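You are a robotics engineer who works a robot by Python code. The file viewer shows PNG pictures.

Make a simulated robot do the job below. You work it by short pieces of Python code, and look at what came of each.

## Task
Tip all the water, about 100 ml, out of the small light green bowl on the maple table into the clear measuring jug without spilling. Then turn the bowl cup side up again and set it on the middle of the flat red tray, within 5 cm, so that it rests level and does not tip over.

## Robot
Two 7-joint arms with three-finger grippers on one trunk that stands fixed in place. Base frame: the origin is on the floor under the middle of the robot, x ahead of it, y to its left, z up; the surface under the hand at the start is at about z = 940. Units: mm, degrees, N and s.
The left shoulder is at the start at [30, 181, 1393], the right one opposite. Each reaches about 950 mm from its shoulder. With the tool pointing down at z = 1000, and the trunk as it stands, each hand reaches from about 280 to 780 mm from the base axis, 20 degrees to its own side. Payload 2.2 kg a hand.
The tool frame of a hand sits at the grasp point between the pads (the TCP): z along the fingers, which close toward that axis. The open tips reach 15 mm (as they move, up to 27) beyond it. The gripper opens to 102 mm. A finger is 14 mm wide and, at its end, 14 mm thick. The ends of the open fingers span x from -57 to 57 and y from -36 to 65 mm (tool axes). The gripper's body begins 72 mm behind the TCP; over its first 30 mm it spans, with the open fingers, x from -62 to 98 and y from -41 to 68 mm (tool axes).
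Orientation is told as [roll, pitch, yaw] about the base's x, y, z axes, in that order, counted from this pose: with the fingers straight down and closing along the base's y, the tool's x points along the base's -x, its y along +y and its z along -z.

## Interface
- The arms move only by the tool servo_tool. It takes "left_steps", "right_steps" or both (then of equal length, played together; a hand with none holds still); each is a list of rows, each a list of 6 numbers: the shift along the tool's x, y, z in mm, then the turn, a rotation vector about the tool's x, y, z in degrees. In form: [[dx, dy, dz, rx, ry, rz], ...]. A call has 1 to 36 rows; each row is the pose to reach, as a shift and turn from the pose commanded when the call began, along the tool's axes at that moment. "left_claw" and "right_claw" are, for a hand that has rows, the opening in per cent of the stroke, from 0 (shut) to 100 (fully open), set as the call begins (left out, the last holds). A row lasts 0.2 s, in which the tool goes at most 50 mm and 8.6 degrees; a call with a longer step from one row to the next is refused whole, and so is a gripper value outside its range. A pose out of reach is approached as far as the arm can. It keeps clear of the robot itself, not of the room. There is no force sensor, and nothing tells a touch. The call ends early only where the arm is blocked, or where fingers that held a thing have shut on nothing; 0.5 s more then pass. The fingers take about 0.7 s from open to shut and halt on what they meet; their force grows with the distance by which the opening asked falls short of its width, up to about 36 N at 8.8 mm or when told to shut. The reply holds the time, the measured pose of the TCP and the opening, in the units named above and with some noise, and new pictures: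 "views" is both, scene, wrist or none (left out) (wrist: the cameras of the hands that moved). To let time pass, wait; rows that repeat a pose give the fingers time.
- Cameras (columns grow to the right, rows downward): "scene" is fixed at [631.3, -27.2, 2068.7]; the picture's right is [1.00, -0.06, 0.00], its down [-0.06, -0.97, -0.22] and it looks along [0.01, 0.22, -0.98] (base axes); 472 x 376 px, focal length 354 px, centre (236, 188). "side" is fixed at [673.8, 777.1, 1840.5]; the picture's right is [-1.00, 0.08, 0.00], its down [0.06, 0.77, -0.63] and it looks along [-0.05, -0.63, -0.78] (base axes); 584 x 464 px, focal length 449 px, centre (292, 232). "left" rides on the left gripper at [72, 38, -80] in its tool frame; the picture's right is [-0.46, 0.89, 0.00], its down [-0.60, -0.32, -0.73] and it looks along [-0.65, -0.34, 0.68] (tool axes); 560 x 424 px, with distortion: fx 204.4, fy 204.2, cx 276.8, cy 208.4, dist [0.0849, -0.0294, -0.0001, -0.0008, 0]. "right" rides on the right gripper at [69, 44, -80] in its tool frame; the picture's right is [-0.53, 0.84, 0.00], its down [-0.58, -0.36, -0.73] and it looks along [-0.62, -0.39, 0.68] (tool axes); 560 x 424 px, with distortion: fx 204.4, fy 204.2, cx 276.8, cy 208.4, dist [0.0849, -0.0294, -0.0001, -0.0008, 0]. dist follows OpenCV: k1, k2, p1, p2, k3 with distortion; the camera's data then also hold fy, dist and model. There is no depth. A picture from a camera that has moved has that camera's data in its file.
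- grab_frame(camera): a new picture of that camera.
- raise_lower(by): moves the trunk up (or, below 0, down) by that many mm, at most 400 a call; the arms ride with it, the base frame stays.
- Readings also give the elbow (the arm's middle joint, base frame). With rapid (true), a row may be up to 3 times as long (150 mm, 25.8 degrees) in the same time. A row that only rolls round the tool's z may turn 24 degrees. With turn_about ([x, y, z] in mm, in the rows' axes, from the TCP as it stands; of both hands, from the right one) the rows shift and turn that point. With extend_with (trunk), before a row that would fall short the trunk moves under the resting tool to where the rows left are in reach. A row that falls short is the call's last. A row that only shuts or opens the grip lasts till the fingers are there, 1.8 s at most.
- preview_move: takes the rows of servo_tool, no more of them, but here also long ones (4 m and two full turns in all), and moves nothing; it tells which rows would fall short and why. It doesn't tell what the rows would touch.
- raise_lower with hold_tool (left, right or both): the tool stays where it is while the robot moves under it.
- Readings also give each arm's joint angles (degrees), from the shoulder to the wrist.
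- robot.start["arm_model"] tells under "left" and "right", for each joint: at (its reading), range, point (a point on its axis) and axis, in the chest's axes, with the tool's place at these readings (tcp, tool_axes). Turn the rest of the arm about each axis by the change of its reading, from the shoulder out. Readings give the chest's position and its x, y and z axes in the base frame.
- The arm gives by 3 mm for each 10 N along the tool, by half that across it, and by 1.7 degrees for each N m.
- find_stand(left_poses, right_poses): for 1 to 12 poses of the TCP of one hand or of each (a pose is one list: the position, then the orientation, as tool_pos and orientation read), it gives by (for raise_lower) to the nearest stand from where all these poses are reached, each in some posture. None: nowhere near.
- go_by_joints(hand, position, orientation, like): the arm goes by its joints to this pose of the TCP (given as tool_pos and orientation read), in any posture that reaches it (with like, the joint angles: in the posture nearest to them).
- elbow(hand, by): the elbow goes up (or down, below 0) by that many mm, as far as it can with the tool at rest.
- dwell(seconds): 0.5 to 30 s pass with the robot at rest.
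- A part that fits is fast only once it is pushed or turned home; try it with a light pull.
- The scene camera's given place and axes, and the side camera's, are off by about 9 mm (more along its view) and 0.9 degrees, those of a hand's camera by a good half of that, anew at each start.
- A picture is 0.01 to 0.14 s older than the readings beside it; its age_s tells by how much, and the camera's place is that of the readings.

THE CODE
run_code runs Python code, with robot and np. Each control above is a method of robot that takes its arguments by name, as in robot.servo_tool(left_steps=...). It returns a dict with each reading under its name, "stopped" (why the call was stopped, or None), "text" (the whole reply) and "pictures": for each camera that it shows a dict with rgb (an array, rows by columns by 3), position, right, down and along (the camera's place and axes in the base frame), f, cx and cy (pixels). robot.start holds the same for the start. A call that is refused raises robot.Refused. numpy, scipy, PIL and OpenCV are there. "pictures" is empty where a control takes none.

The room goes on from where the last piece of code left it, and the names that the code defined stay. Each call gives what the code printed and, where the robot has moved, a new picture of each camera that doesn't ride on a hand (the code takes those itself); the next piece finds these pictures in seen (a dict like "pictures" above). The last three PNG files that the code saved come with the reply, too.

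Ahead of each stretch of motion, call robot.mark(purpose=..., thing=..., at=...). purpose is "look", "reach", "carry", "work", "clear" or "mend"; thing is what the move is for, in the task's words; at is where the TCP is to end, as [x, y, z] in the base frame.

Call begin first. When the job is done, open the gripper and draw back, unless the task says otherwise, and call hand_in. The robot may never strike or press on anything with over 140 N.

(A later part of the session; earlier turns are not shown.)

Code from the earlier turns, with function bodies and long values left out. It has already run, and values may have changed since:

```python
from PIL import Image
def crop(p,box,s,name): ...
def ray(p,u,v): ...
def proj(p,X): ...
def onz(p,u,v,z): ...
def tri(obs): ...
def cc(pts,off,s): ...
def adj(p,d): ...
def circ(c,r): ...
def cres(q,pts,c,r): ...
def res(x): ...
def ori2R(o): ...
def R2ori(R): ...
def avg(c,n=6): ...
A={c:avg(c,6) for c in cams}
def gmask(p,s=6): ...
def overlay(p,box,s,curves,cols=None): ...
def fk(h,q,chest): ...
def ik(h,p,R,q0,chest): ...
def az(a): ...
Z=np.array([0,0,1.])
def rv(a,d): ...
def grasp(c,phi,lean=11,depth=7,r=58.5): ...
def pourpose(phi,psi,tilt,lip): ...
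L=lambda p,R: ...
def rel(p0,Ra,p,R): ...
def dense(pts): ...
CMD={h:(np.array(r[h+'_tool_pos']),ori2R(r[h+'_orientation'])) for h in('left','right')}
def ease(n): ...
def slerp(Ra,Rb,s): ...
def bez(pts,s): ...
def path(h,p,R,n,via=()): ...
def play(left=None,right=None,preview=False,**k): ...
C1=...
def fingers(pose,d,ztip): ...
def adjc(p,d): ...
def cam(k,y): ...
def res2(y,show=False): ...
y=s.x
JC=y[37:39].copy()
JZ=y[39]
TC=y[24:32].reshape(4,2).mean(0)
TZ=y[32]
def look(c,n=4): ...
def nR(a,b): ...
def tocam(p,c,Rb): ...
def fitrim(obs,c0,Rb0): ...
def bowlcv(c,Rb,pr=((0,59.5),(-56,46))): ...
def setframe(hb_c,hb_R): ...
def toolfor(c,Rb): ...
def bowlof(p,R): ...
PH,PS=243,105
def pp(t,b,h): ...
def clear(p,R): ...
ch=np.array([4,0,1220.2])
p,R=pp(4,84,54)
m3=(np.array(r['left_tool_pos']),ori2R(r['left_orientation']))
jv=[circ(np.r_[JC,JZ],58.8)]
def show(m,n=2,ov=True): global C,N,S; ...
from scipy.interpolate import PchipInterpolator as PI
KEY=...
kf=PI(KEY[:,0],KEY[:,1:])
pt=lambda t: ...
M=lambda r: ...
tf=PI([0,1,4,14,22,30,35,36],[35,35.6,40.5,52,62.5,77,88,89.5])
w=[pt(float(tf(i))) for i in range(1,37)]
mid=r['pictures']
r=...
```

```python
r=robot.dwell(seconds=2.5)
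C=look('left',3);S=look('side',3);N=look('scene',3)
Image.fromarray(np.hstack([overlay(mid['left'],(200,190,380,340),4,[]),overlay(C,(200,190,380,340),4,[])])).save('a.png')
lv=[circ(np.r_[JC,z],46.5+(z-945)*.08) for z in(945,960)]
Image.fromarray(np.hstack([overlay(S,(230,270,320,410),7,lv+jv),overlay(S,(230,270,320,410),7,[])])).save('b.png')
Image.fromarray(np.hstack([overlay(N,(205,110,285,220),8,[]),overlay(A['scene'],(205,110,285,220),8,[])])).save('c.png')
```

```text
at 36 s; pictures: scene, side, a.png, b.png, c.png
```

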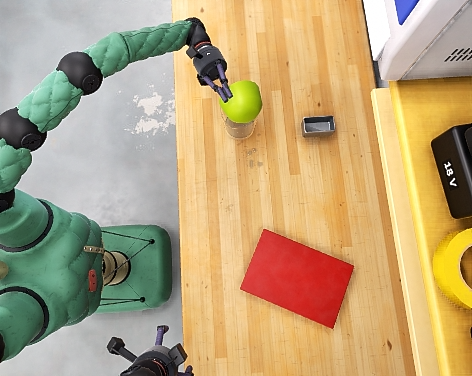

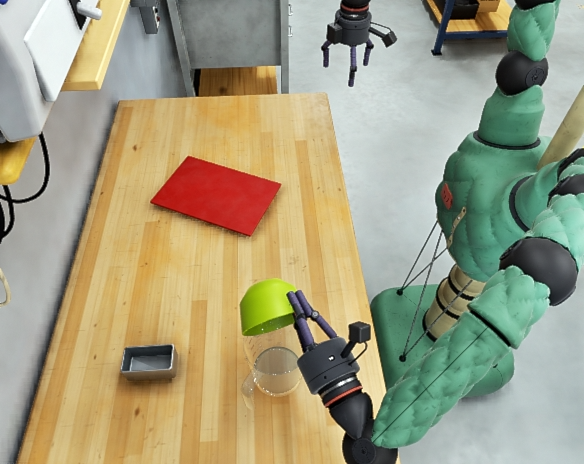

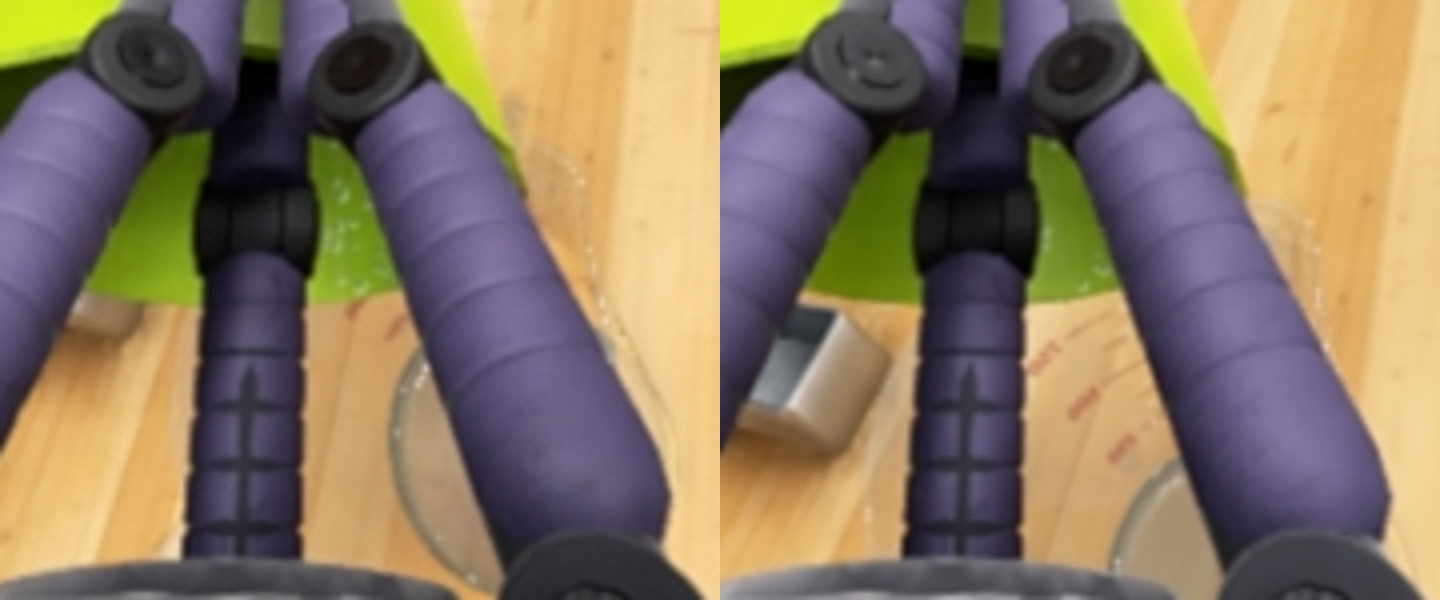

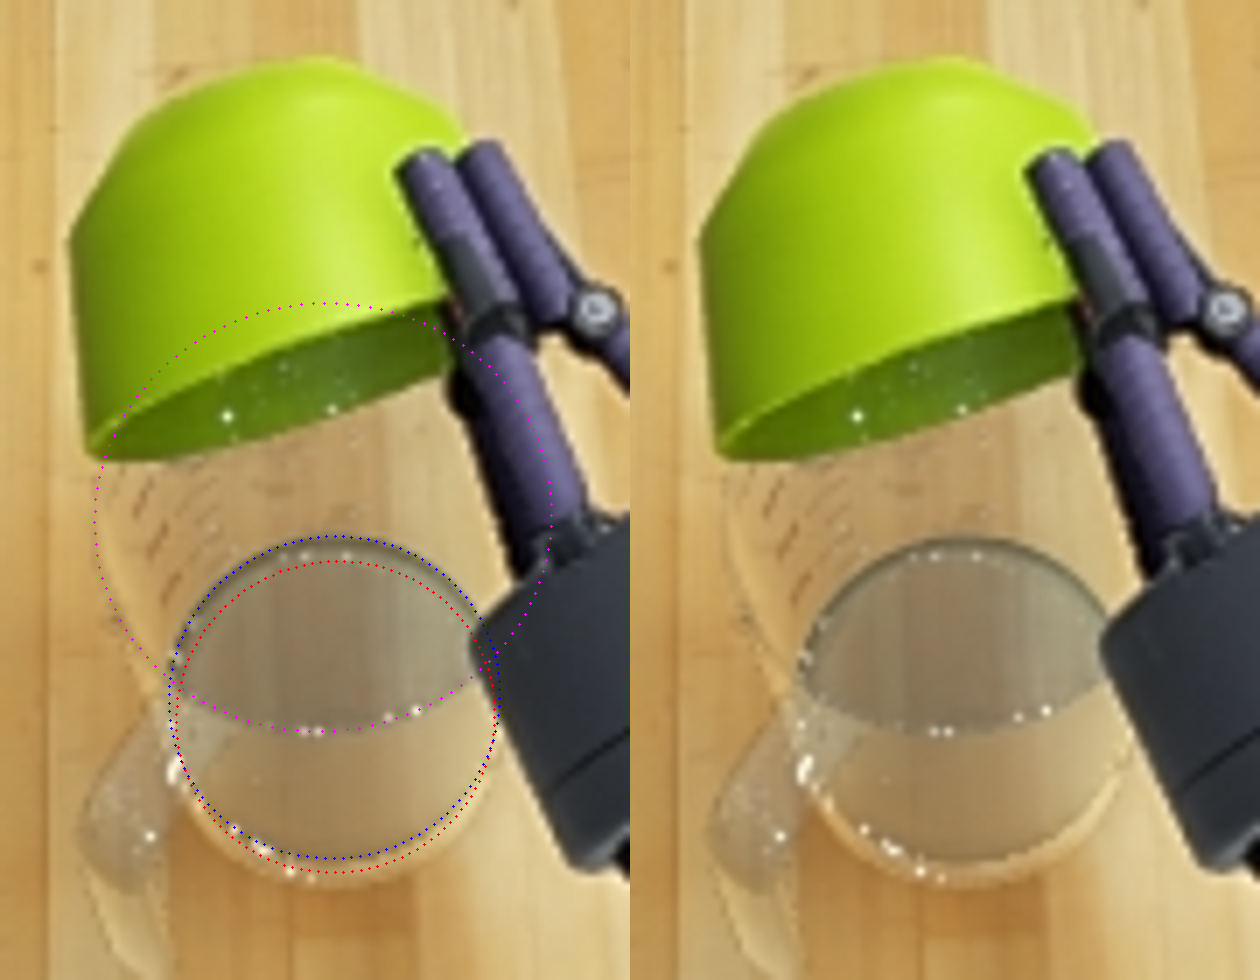

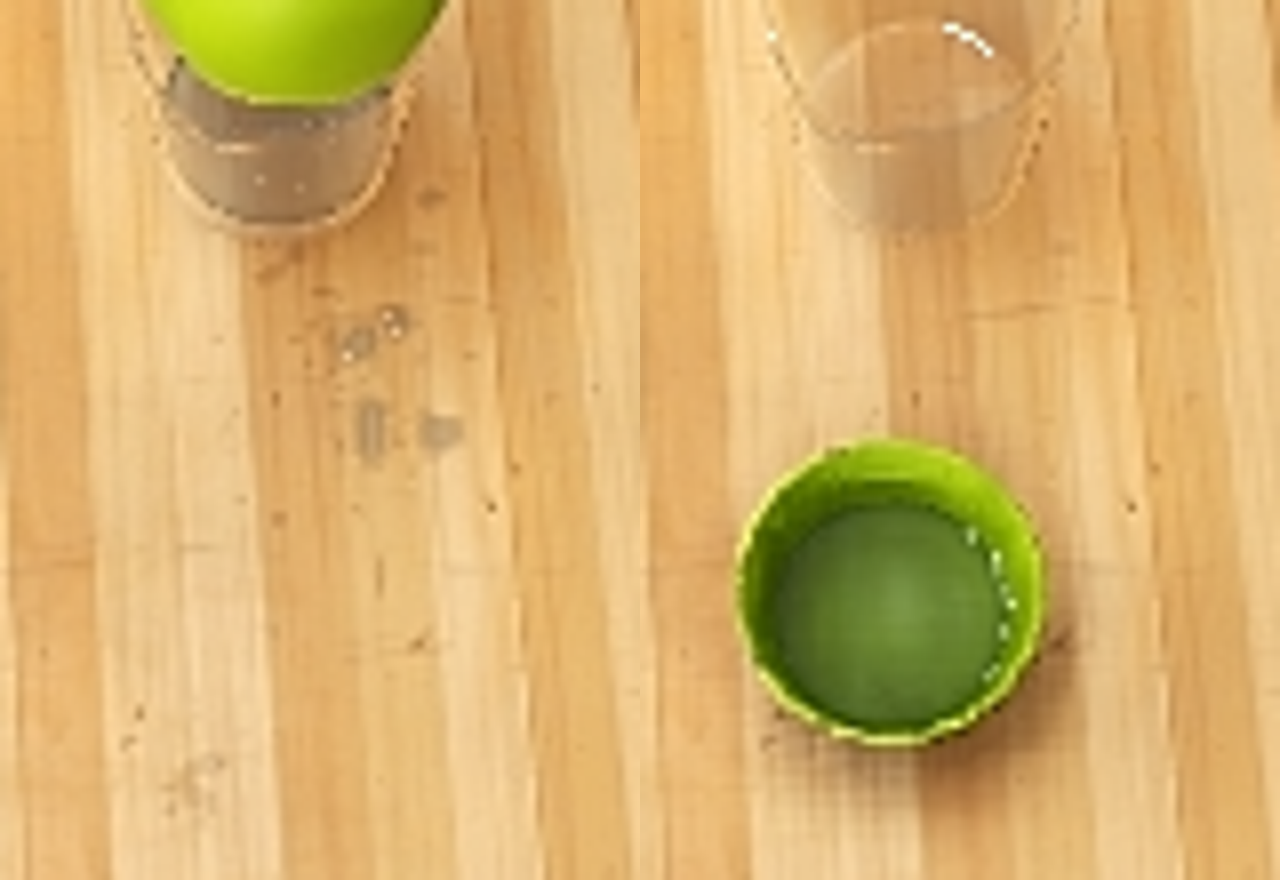

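```python
print(TC,TZ)
PP=157
for sh in(0,8,14,20):
    p,R=toolfor(np.r_[TC,TZ+69.3]+az(162)*sh,rv(Z,PP))
    q,e=ik('left',p,R,np.array([-17,70,5,30,-20,65,35.]),ch);print(sh,p,q.round(),round(e,1))
pc=np.r_[TC,TZ+69.3]+az(162)*16
def ss(a,b,t): u=np.clip((t-a)/(b-a),0,1);return u*u*(3-2*u)
n=34;w=[]
cA=bowlof(*pt(106))[0]
for i in range(1,n+1):
    t=106*(1-ss(0,23,i));s=ss(6,n,i)
    Rt=rv(np.cross(Z,az(PS)),t);Rb=rv(Z,(PP-PH)*ss(12,n,i))@Rt@rv(Z,PH)
    lip=np.r_[JC,JZ+15+50*ss(0,17,i)]-az(PS)*15.5
    c0=lip-Rt@az(PS)*58.5
    c=bez([c0,np.r_[(c0[:2]+pc[:2])/2,c0[2]],pc+Z*100+az(162)*8,pc+Z*18],s)
    w.append(toolfor(c,Rb))
pr=CMD['left']
for a in w:
    d=rel(*pr,*a);print(a[0].round(),round(np.linalg.norm(d[:3])),round(np.linalg.norm(d[3:]),1),clear(*a));pr=a
print(play(w,preview=True))
crop(C1,(40,40,110,100),12,'a.png')
```

```text
[813.2  -77.49] 952.8453849488337
0 [ 761.48  -55.53 1015.23] [-17.  94. -11.  18. -19.  75.  38.] 0.3
8 [ 753.87  -53.06 1015.23] [-17.  81.   2.  25. -20.  68.  40.] 0.0
14 [ 748.16  -51.21 1015.23] [-17.  77.   5.  28. -20.  66.  41.] 0.0
20 [ 742.46  -49.35 1015.23] [-17.  74.   8.  31. -21.  64.  42.] 0.0
[ 635.  423. 1198.] 1 0.6 (33, 53)
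[ 636.  420. 1200.] 3 1.7 (34, 55)
[ 637.  416. 1203.] 5 2.7 (34, 59)
[ 639.  410. 1206.] 7 3.6 (35, 64)
[ 641.  403. 1210.] 8 4.3 (36, 71)
[ 643.  394. 1213.] 9 5.0 (36, 80)
[ 646.  382. 1216.] 13 5.6 (36, 89)
[ 651.  364. 1218.] 18 6.1 (36, 98)
[ 657.  342. 1218.] 23 6.4 (38, 108)
[ 663.  316. 1216.] 27 6.7 (42, 119)
[ 671.  288. 1213.] 30 6.9 (50, 129)
[ 678.  257. 1208.] 32 6.9 (63, 136)
[ 686.  225. 1201.] 33 6.9 (81, 148)
[ 692.  194. 1192.] 34 6.9 (103, 165)
[ 698.  162. 1181.] 33 6.9 (127, 185)
[ 703.  132. 1170.] 33 6.8 (153, 208)
[ 707.  103. 1158.] 32 6.8 (180, 230)
[ 711.   76. 1146.] 30 6.7 (207, 253)
[ 714.   51. 1135.] 28 6.5 (234, 275)
[ 717.   28. 1125.] 25 6.4 (260, 297)
[ 720.    8. 1115.] 22 6.2 (285, 316)
[ 723.   -9. 1107.] 20 6.0 (307, 331)
[ 725.  -24. 1099.] 17 5.9 (327, 340)
[ 728.  -36. 1092.] 14 5.8 (345, 347)
[ 731.  -45. 1084.] 12 5.8 (359, 352)
[ 733.  -51. 1076.] 10 5.6 (371, 356)
[ 736.  -54. 1068.] 9 5.3 (380, 358)
[ 738.  -56. 1060.] 8 4.9 (387, 360)
[ 740.  -56. 1053.] 8 4.4 (392, 360)
[ 742.  -55. 1046.] 7 3.8 (396, 360)
[ 744.  -54. 1041.] 6 3.1 (398, 360)
[ 745.  -52. 1037.] 5 2.4 (399, 360)
[ 746.  -51. 1034.] 3 1.5 (399, 360)
[ 746.  -51. 1033.] 1 0.5 (400, 360)
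every row is in reach
at 36 s; pictures: scene, side, a.png
```

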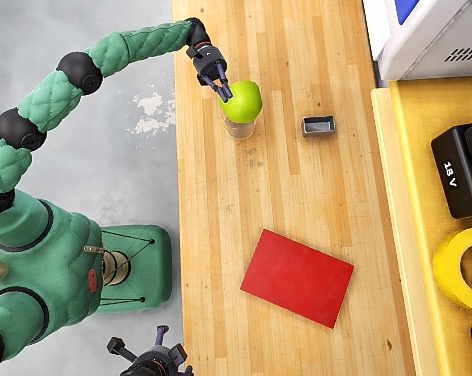

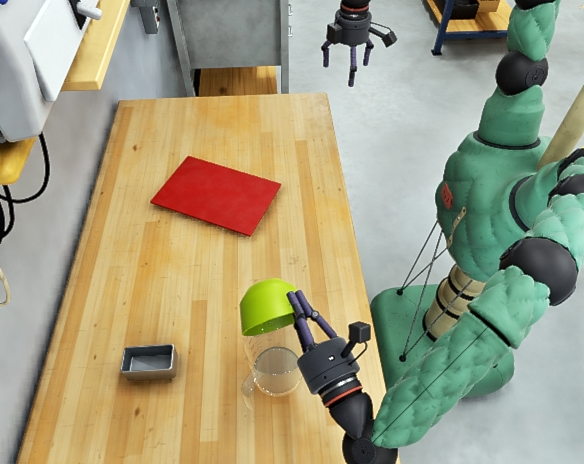

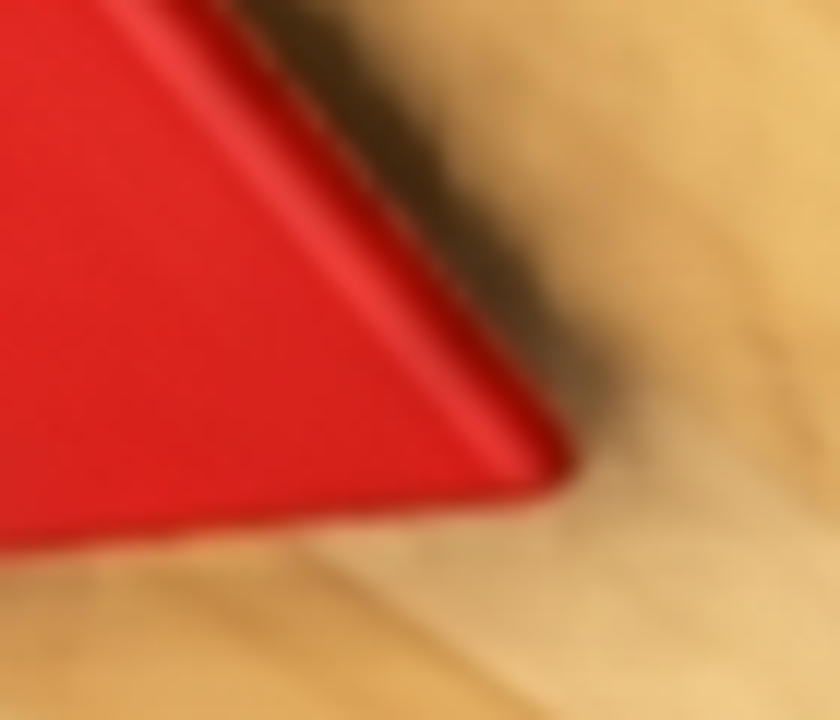

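```python
pl=toolfor(pc,rv(Z,PP))
robot.mark(purpose='carry',thing='small light green bowl, cup side up, to the middle of the flat red tray',at=[float(v) for v in pl[0]])
r=play(w)
def show2(m,n=2,ov=True):
    global C,S,N,RC
    C=look('left',n);S=look('side',n);N=look('scene',n);RC=look('right',n)
    cv=(bowlcv(*bowlof(*m))) if ov else []
    Image.fromarray(overlay(C,(80,40,480,340),3,cv)).save('a.png')
    Image.fromarray(np.hstack([overlay(S,(145,120,290,250),5,cv),overlay(N,(230,210,365,340),5,cv)])).save('b.png')
    Image.fromarray(overlay(RC,(340,80,540,250),5,cv)).save('c.png')
show2(M(r));print(bowlof(*M(r)))
```

```text
left cmd [ 746.3  -50.6 1033.2] [-6.5 -8.4 18.3]
None
t: 44.1
left_tool_pos: [745.2, -50.9, 1034.9]
left_orientation: [-6.4, -8.5, 18.2]
left_opening: 4.3
left_joint angles: [-18.0, 73.6, 3.6, 34.8, -20.8, 64.6, 42.2]
left_elbow: [383.1, 94.3, 1316.0]
right_tool_pos: [462.4, -218.8, 1231.3]
right_orientation: [-0.1, 0.1, 0.0]
right_opening: 99.4
right_joint angles: [-6.5, 2.2, 16.2, 97.2, -21.6, 68.2, 15.3]
right_elbow: [130.7, -292.3, 1557.3]
left joints allow a turn about the tool's z of: [210.0, -130.0]
trunk travel left (down, up): [-307.0, 233.0]
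chest position: [5.4, -1.2, 1219.7]
chest axes: [[1.0, 0.0, -0.0036], [0.0, 1.0, 0.001], [0.0036, -0.001, 1.0]]
(array([ 796.89,  -72.93, 1041.85]), array([[-0.92, -0.39, -0.  ],
       [ 0.39, -0.92, -0.  ],
       [-0.  , -0.  ,  1.  ]]))
at 44 s; pictures: scene, side, a.png, b.png, c.png
```

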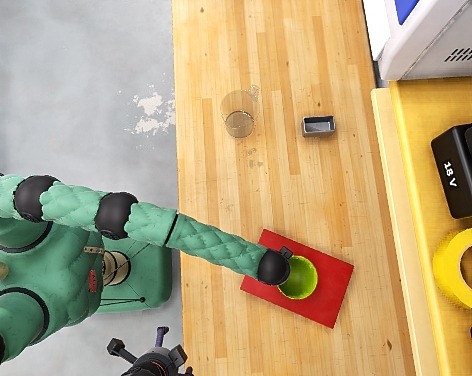

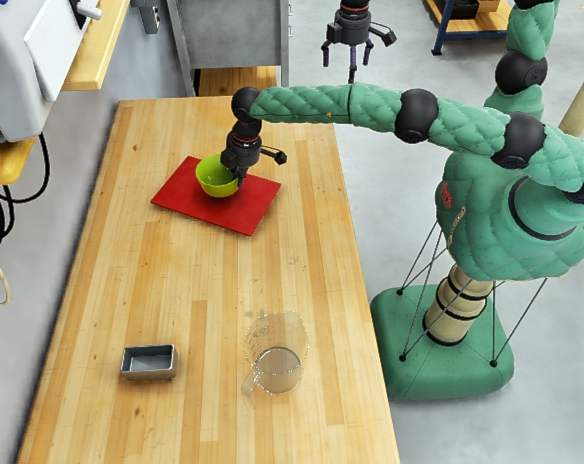

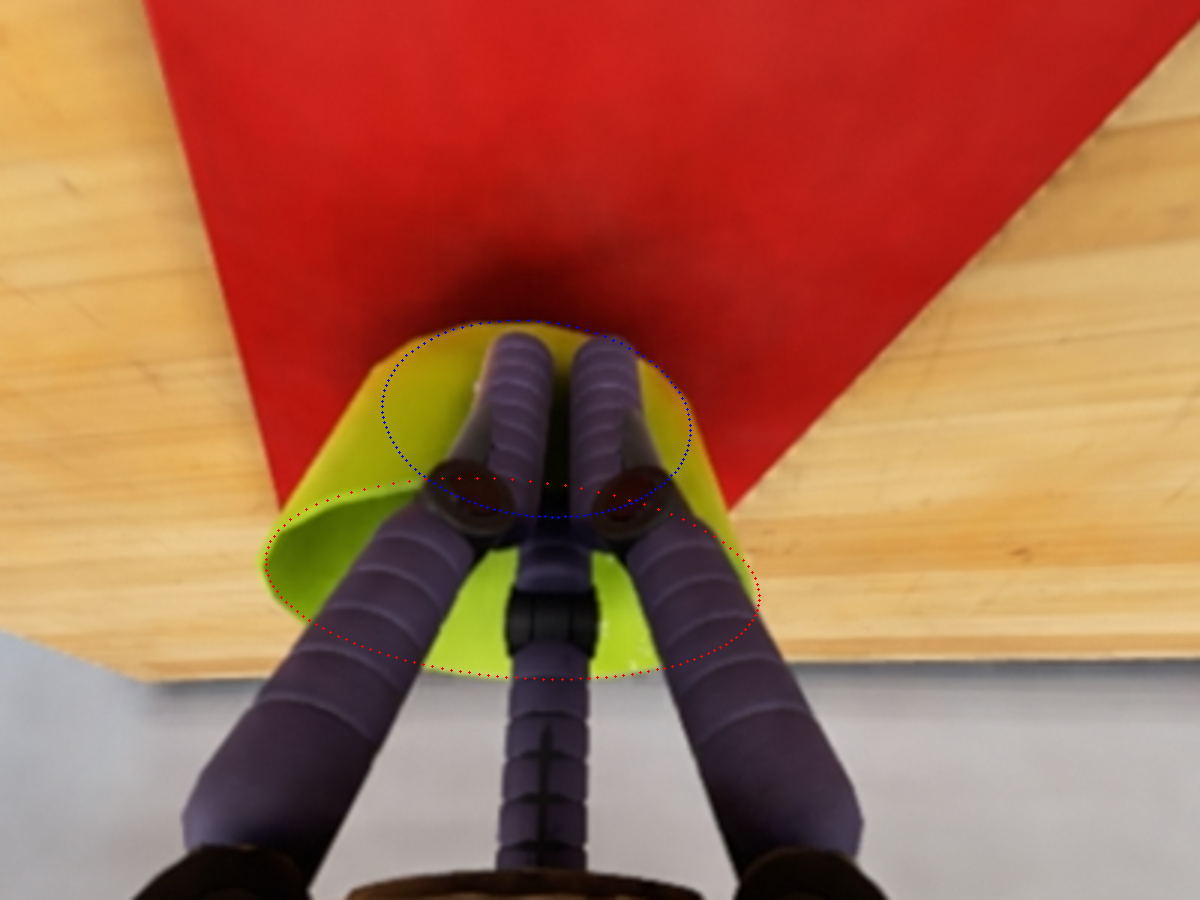

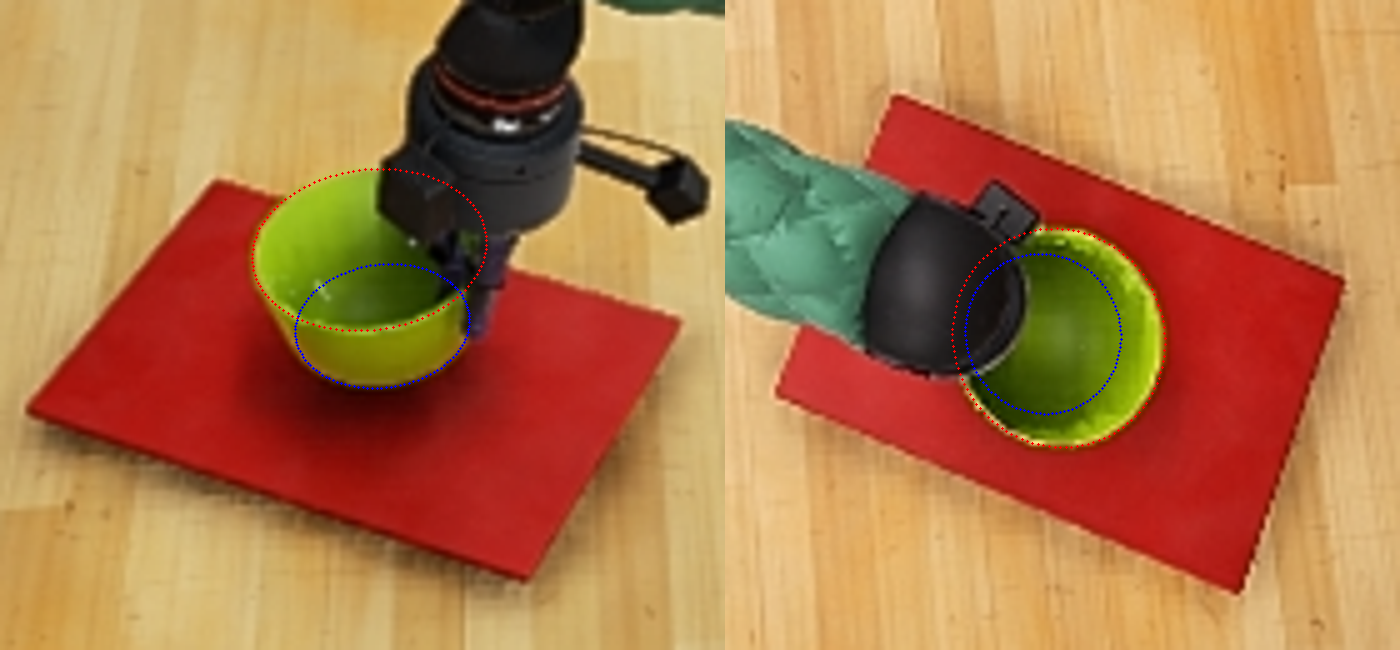

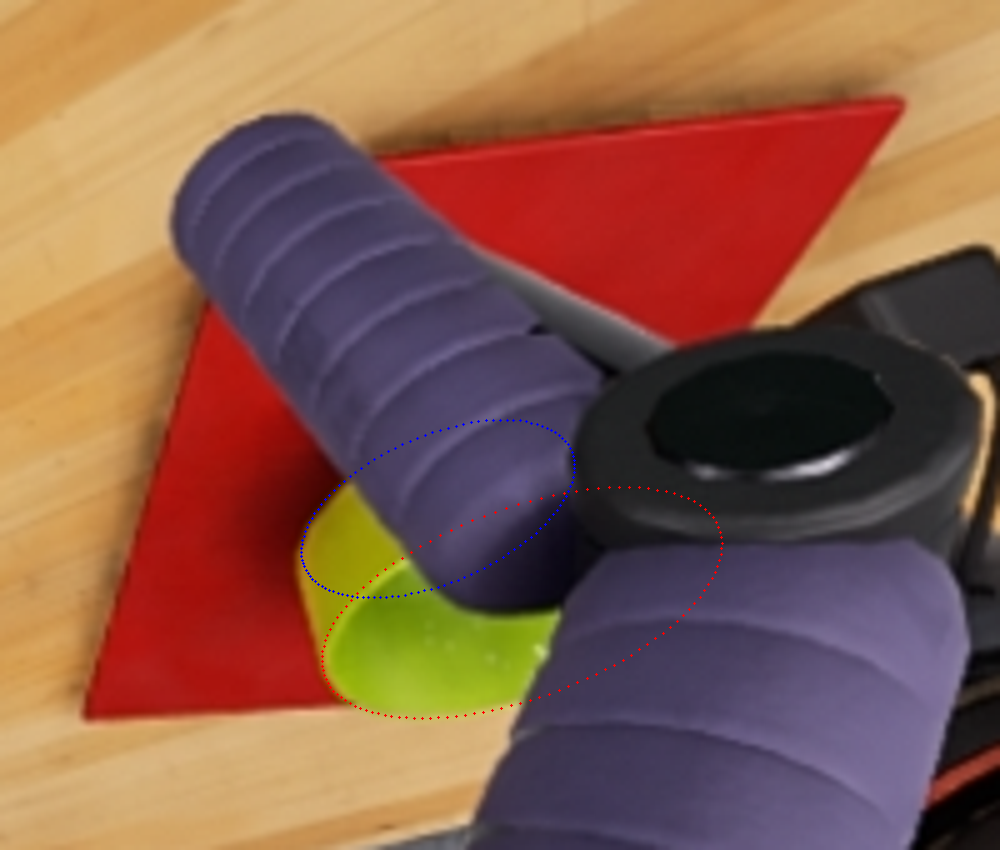

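```python
e1=cc([(146,10),(210,250),(277,490)],(80,40),3);e2=cc([(1190,33),(980,252),(740,503)],(80,40),3)
T=y[24:32].reshape(4,2);u=(T[0]-T[3]);W=np.linalg.norm(u);u/=W
ws=[np.mean([onz(C,*a,z)[:2]@u for a in e2])-np.mean([onz(C,*a,z)[:2]@u for a in e1]) for z in(945,960)]
ws=np.abs(ws);zt=945+15*(W-ws[0])/(ws[1]-ws[0]);print(W,ws,zt)
zt=float(np.clip(zt,951,955))
dz=bowlof(*M(r))[0][2]-69.3-zt+0.5;print(dz)
r=play(path('left',CMD['left'][0]-Z*dz-az(162)*3,CMD['left'][1],7))
show2(M(r));print(bowlof(*M(r)))
```

```text
197.04879279958737 [209.4  189.53] 954.3242185459999
18.72262085423813
left cmd [ 749.1  -51.5 1014.5] [-6.5 -8.4 18.3]
None
t: 45.9
left_tool_pos: [747.7, -51.3, 1016.9]
left_orientation: [-6.4, -8.6, 18.2]
left_opening: 4.3
left_joint angles: [-17.5, 75.6, 3.5, 33.5, -20.9, 63.7, 42.1]
left_elbow: [385.4, 91.1, 1301.2]
right_tool_pos: [462.1, -218.8, 1231.4]
right_orientation: [-0.1, 0.1, 0.0]
right_opening: 99.4
right_joint angles: [-6.5, 2.2, 16.2, 97.2, -21.6, 68.1, 15.3]
right_elbow: [130.7, -292.3, 1557.3]
left joints allow a turn about the tool's z of: [210.0, -130.0]
trunk travel left (down, up): [-307.0, 233.0]
chest position: [5.1, -1.2, 1219.7]
chest axes: [[1.0, 0.0, -0.0034], [0.0, 1.0, 0.001], [0.0034, -0.001, 1.0]]
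(array([ 799.38,  -73.34, 1023.92]), array([[-0.92, -0.39, -0.  ],
       [ 0.39, -0.92, -0.  ],
       [-0.  , -0.  ,  1.  ]]))
at 46 s; pictures: scene, side, a.png, b.png, c.png
```

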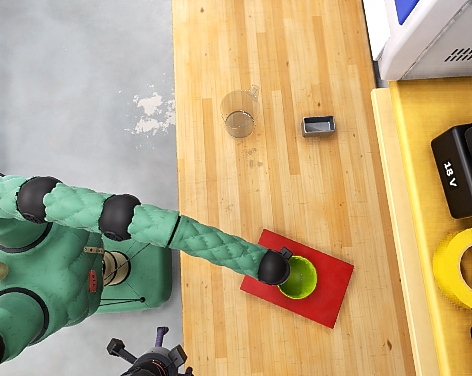

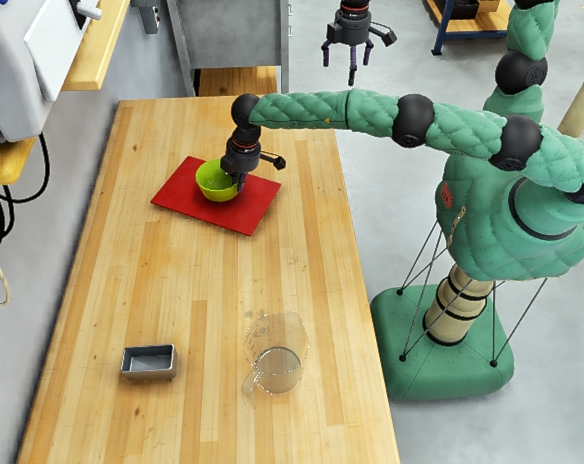

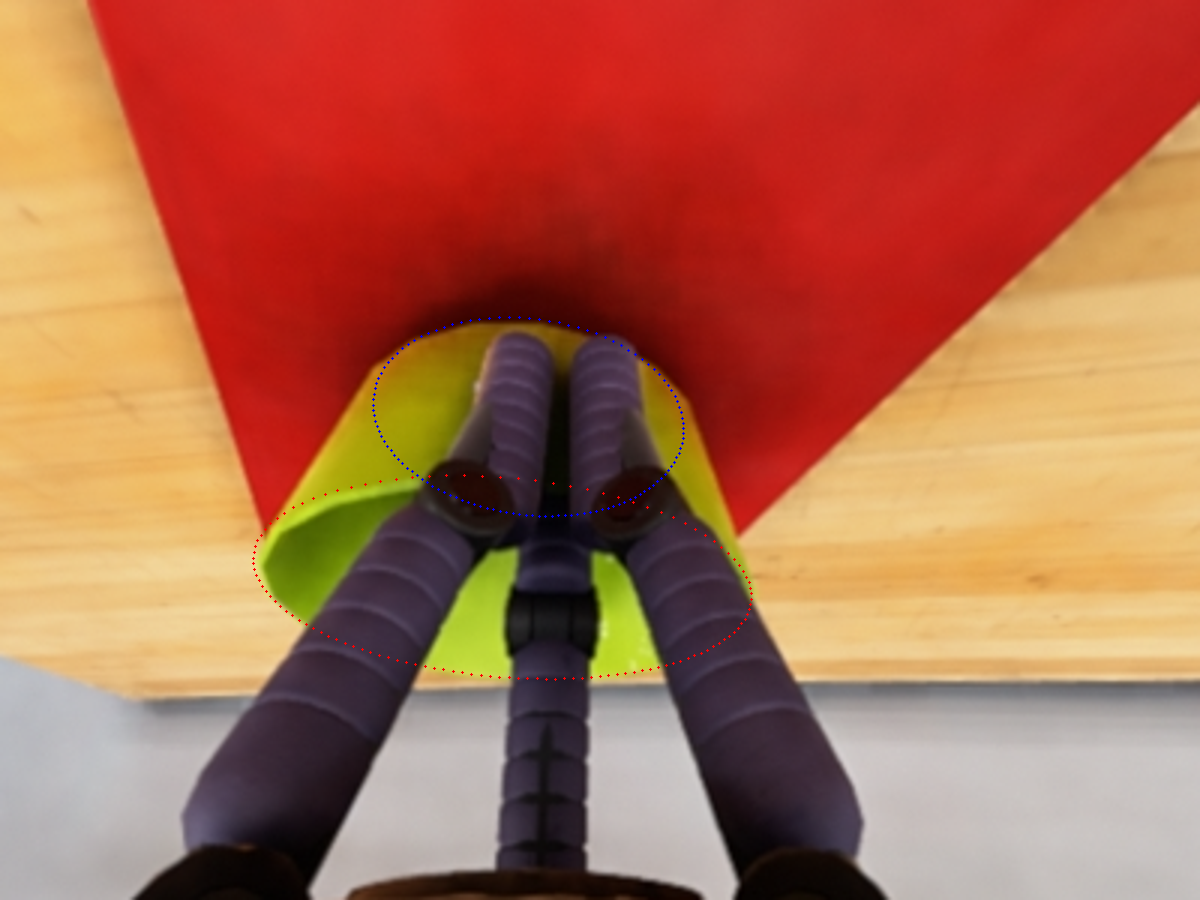

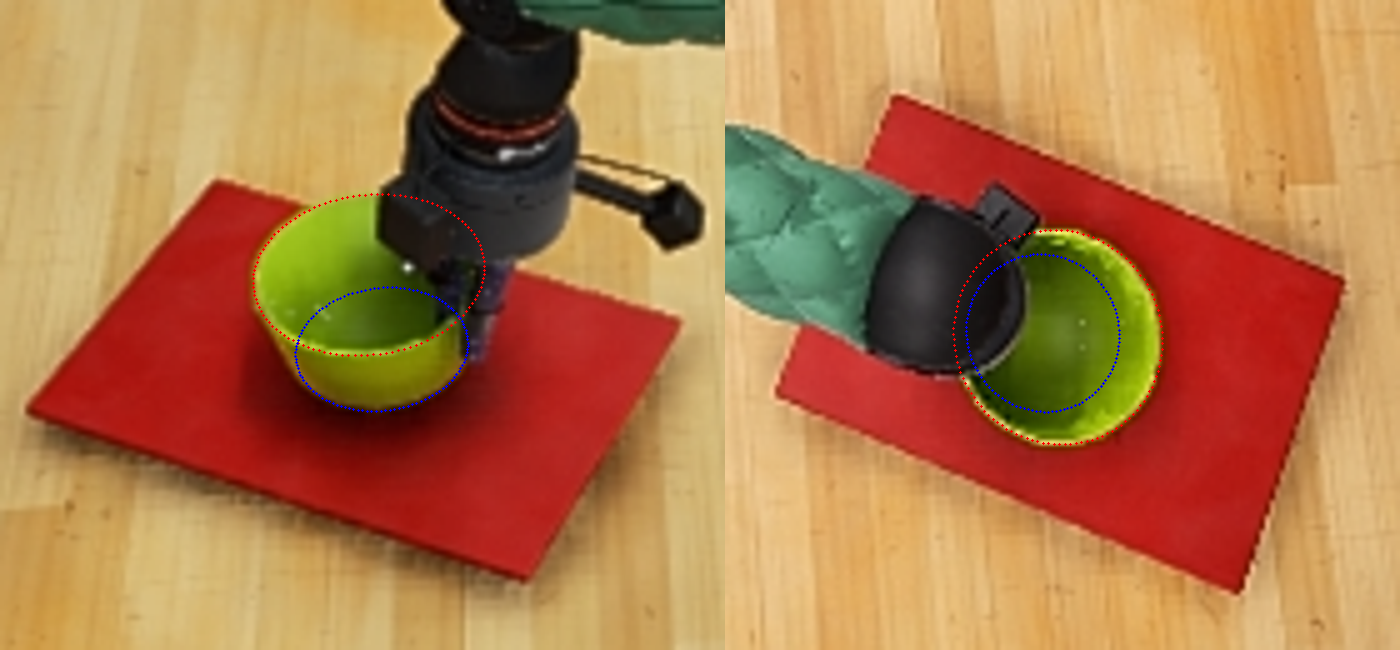

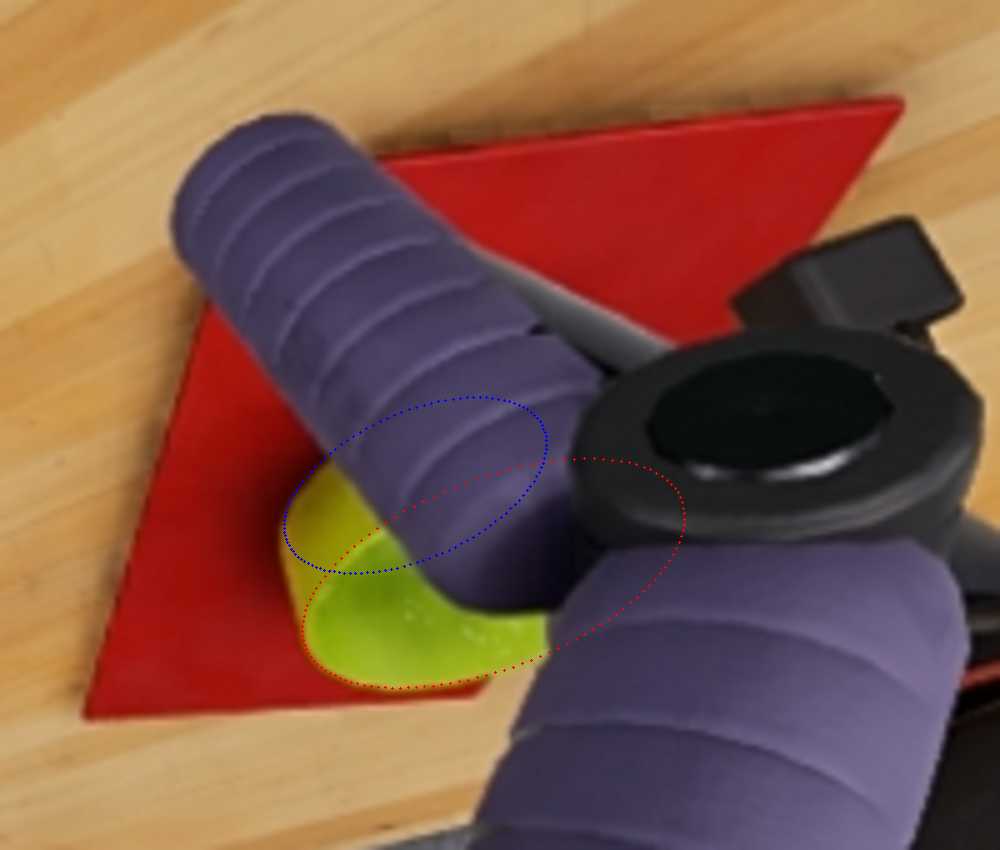

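```python
p0,Rc=CMD['left'];end=p0-Rc[:,2]*150+az(162)*60
robot.mark(purpose='clear',thing='small light green bowl on the flat red tray',at=[float(v) for v in end])
r=play([(p0-Z*1.5,Rc)]*3,left_claw=42)
if r['left_opening']>30 and not r['stopped']:
    r=play(path('left',end,Rc,10,via=[p0-Rc[:,2]*70,p0-Rc[:,2]*120]))
S=look('side');N=look('scene');C=look('left')
cv=bowlcv(np.array([799.4,-73.3,1023]),np.eye(3))+[circ(np.r_[TC,1023],1.5),np.c_[T,np.full(4,TZ)]]
Image.fromarray(np.hstack([overlay(S,(145,120,290,250),5,cv),overlay(N,(230,210,365,340),5,cv)])).save('a.png')
Image.fromarray(np.hstack([overlay(S,(220,245,330,410),6,jv),overlay(N,(200,75,290,185),9,jv)])).save('b.png')
Image.fromarray(overlay(C,(130,60,430,300),3,[])).save('c.png')
```

```text
left cmd [ 749.1  -51.5 1013. ] [-6.5 -8.4 18.3]
None
t: 47.0
left_tool_pos: [746.5, -51.3, 1014.3]
left_orientation: [-6.4, -8.7, 18.0]
left_opening: 40.3
left_joint angles: [-17.5, 75.9, 3.5, 33.4, -21.0, 63.6, 42.1]
left_elbow: [386.1, 89.5, 1300.9]
right_tool_pos: [462.1, -218.8, 1231.4]
right_orientation: [-0.1, 0.1, 0.0]
right_opening: 99.4
right_joint angles: [-6.5, 2.2, 16.2, 97.2, -21.6, 68.2, 15.3]
right_elbow: [130.7, -292.3, 1557.3]
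left joints allow a turn about the tool's z of: [210.0, -130.0]
trunk travel left (down, up): [-307.0, 233.0]
chest position: [5.2, -1.2, 1219.7]
chest axes: [[1.0, 0.0, -0.0034], [0.0, 1.0, 0.001], [0.0034, -0.001, 1.0]]
left cmd [ 666.1  -23.7 1161.9] [-6.5 -8.4 18.3]
None
t: 49.4
left_tool_pos: [664.9, -24.2, 1163.3]
left_orientation: [-6.4, -8.7, 18.1]
left_opening: 40.3
left_joint angles: [-21.8, 44.2, 11.8, 59.5, -21.6, 62.5, 47.4]
left_elbow: [313.5, 145.0, 1457.0]
right_tool_pos: [462.4, -218.6, 1231.2]
right_orientation: [-0.1, 0.1, 0.0]
right_opening: 99.4
right_joint angles: [-6.5, 2.3, 16.2, 97.1, -21.6, 68.2, 15.3]
right_elbow: [132.6, -291.1, 1557.0]
left joints allow a turn about the tool's z of: [220.0, -120.0]
trunk travel left (down, up): [-307.0, 233.0]
chest position: [5.0, -1.2, 1220.3]
chest axes: [[1.0, 0.0, -0.0032], [0.0, 1.0, 0.0009], [0.0032, -0.0009, 1.0]]
at 49 s; pictures: scene, side, a.png, b.png, c.png
```

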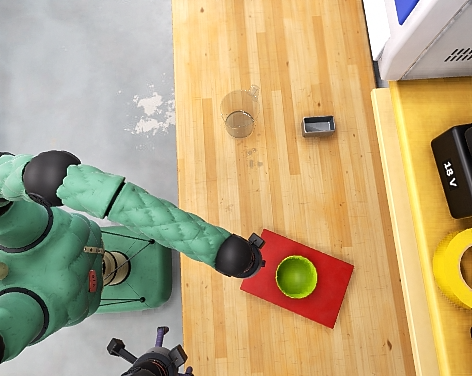

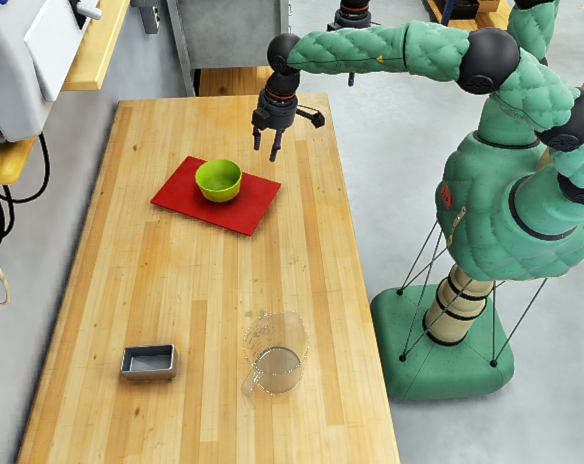

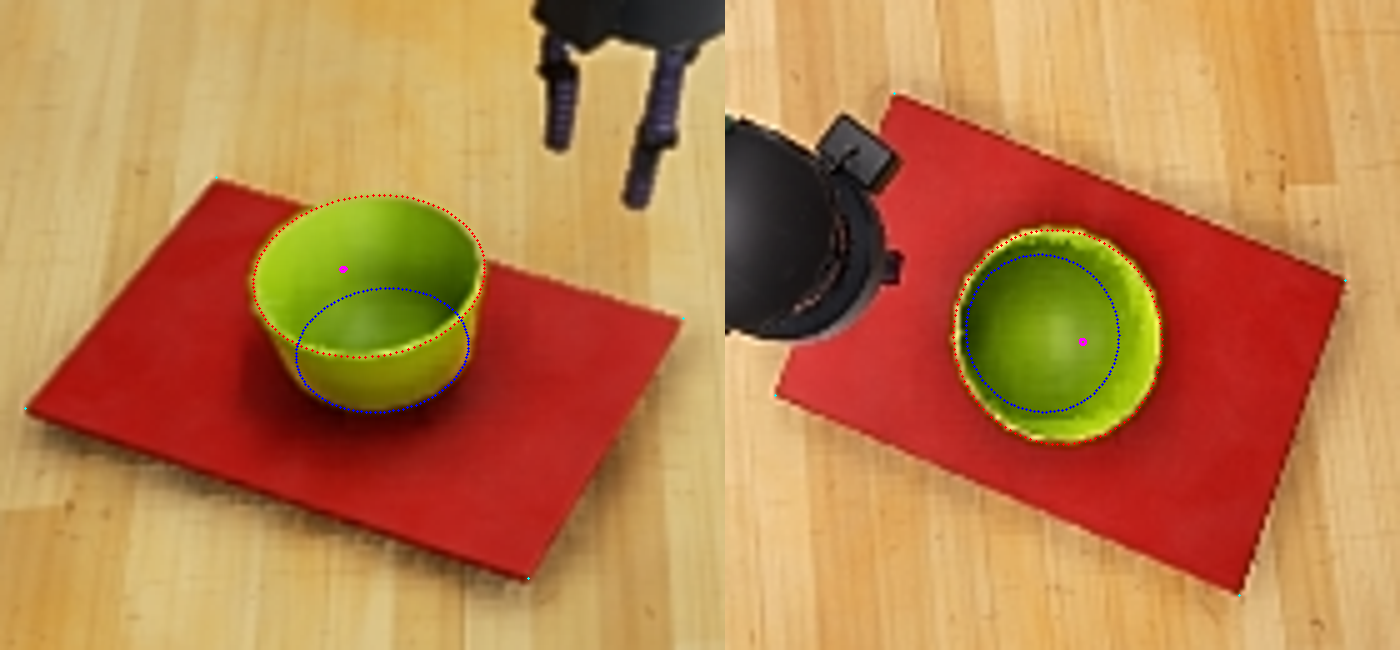

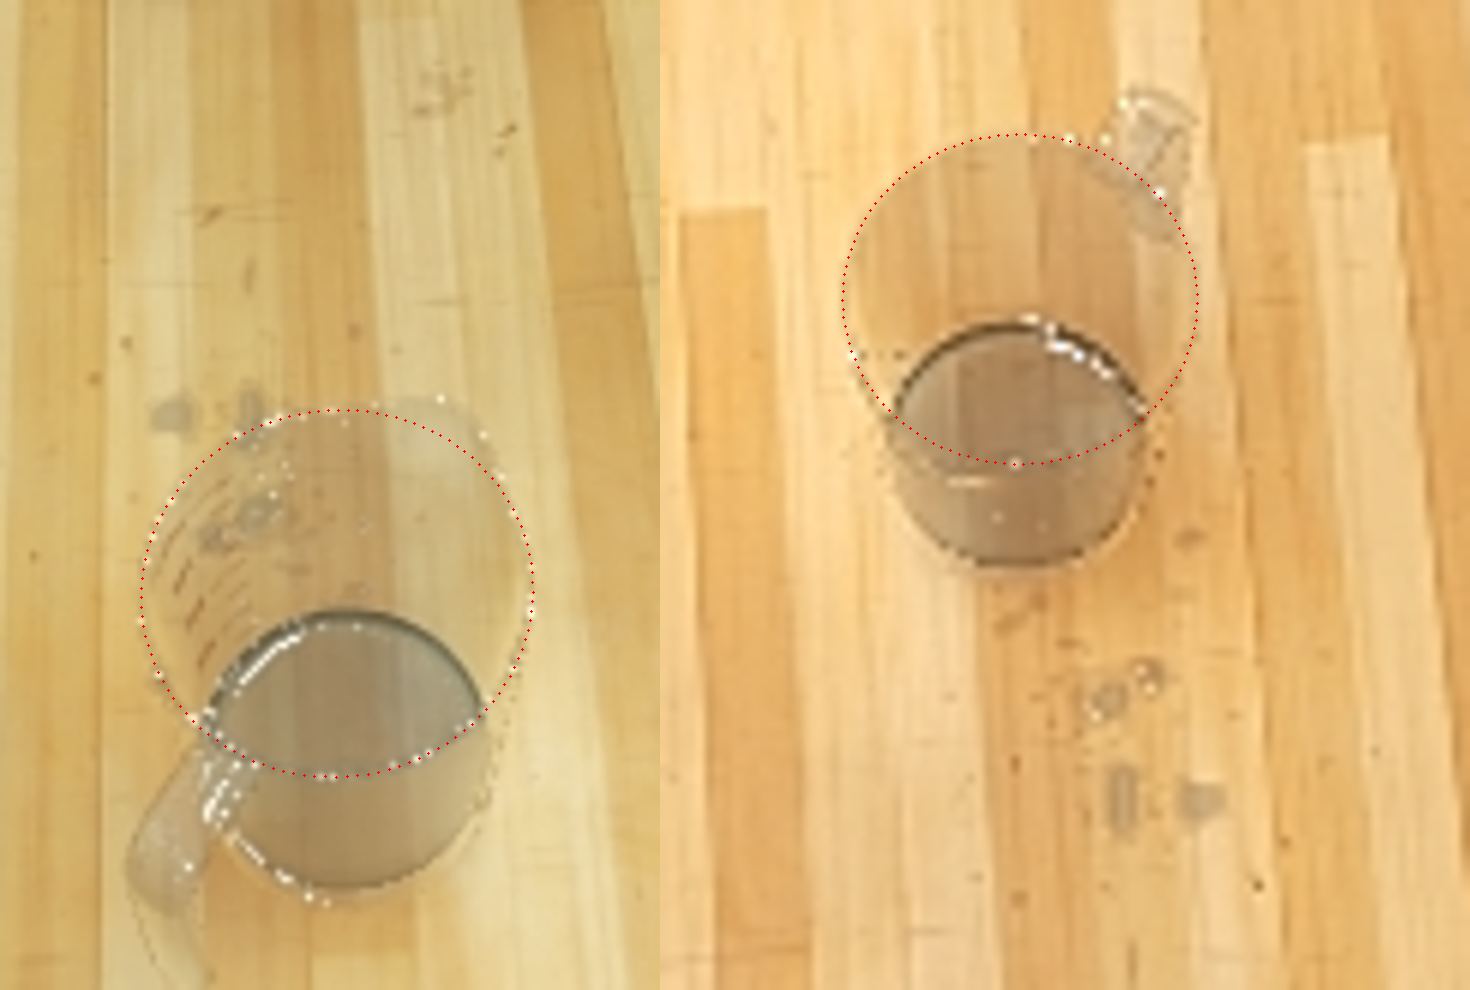

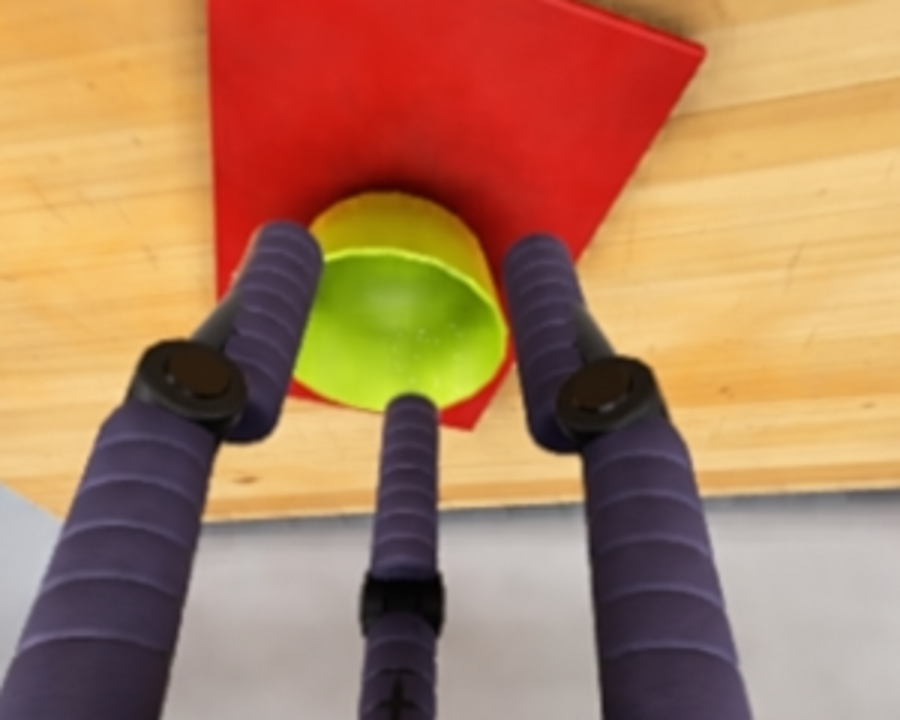

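Request:
hand_in()

```text
Handed in.
```

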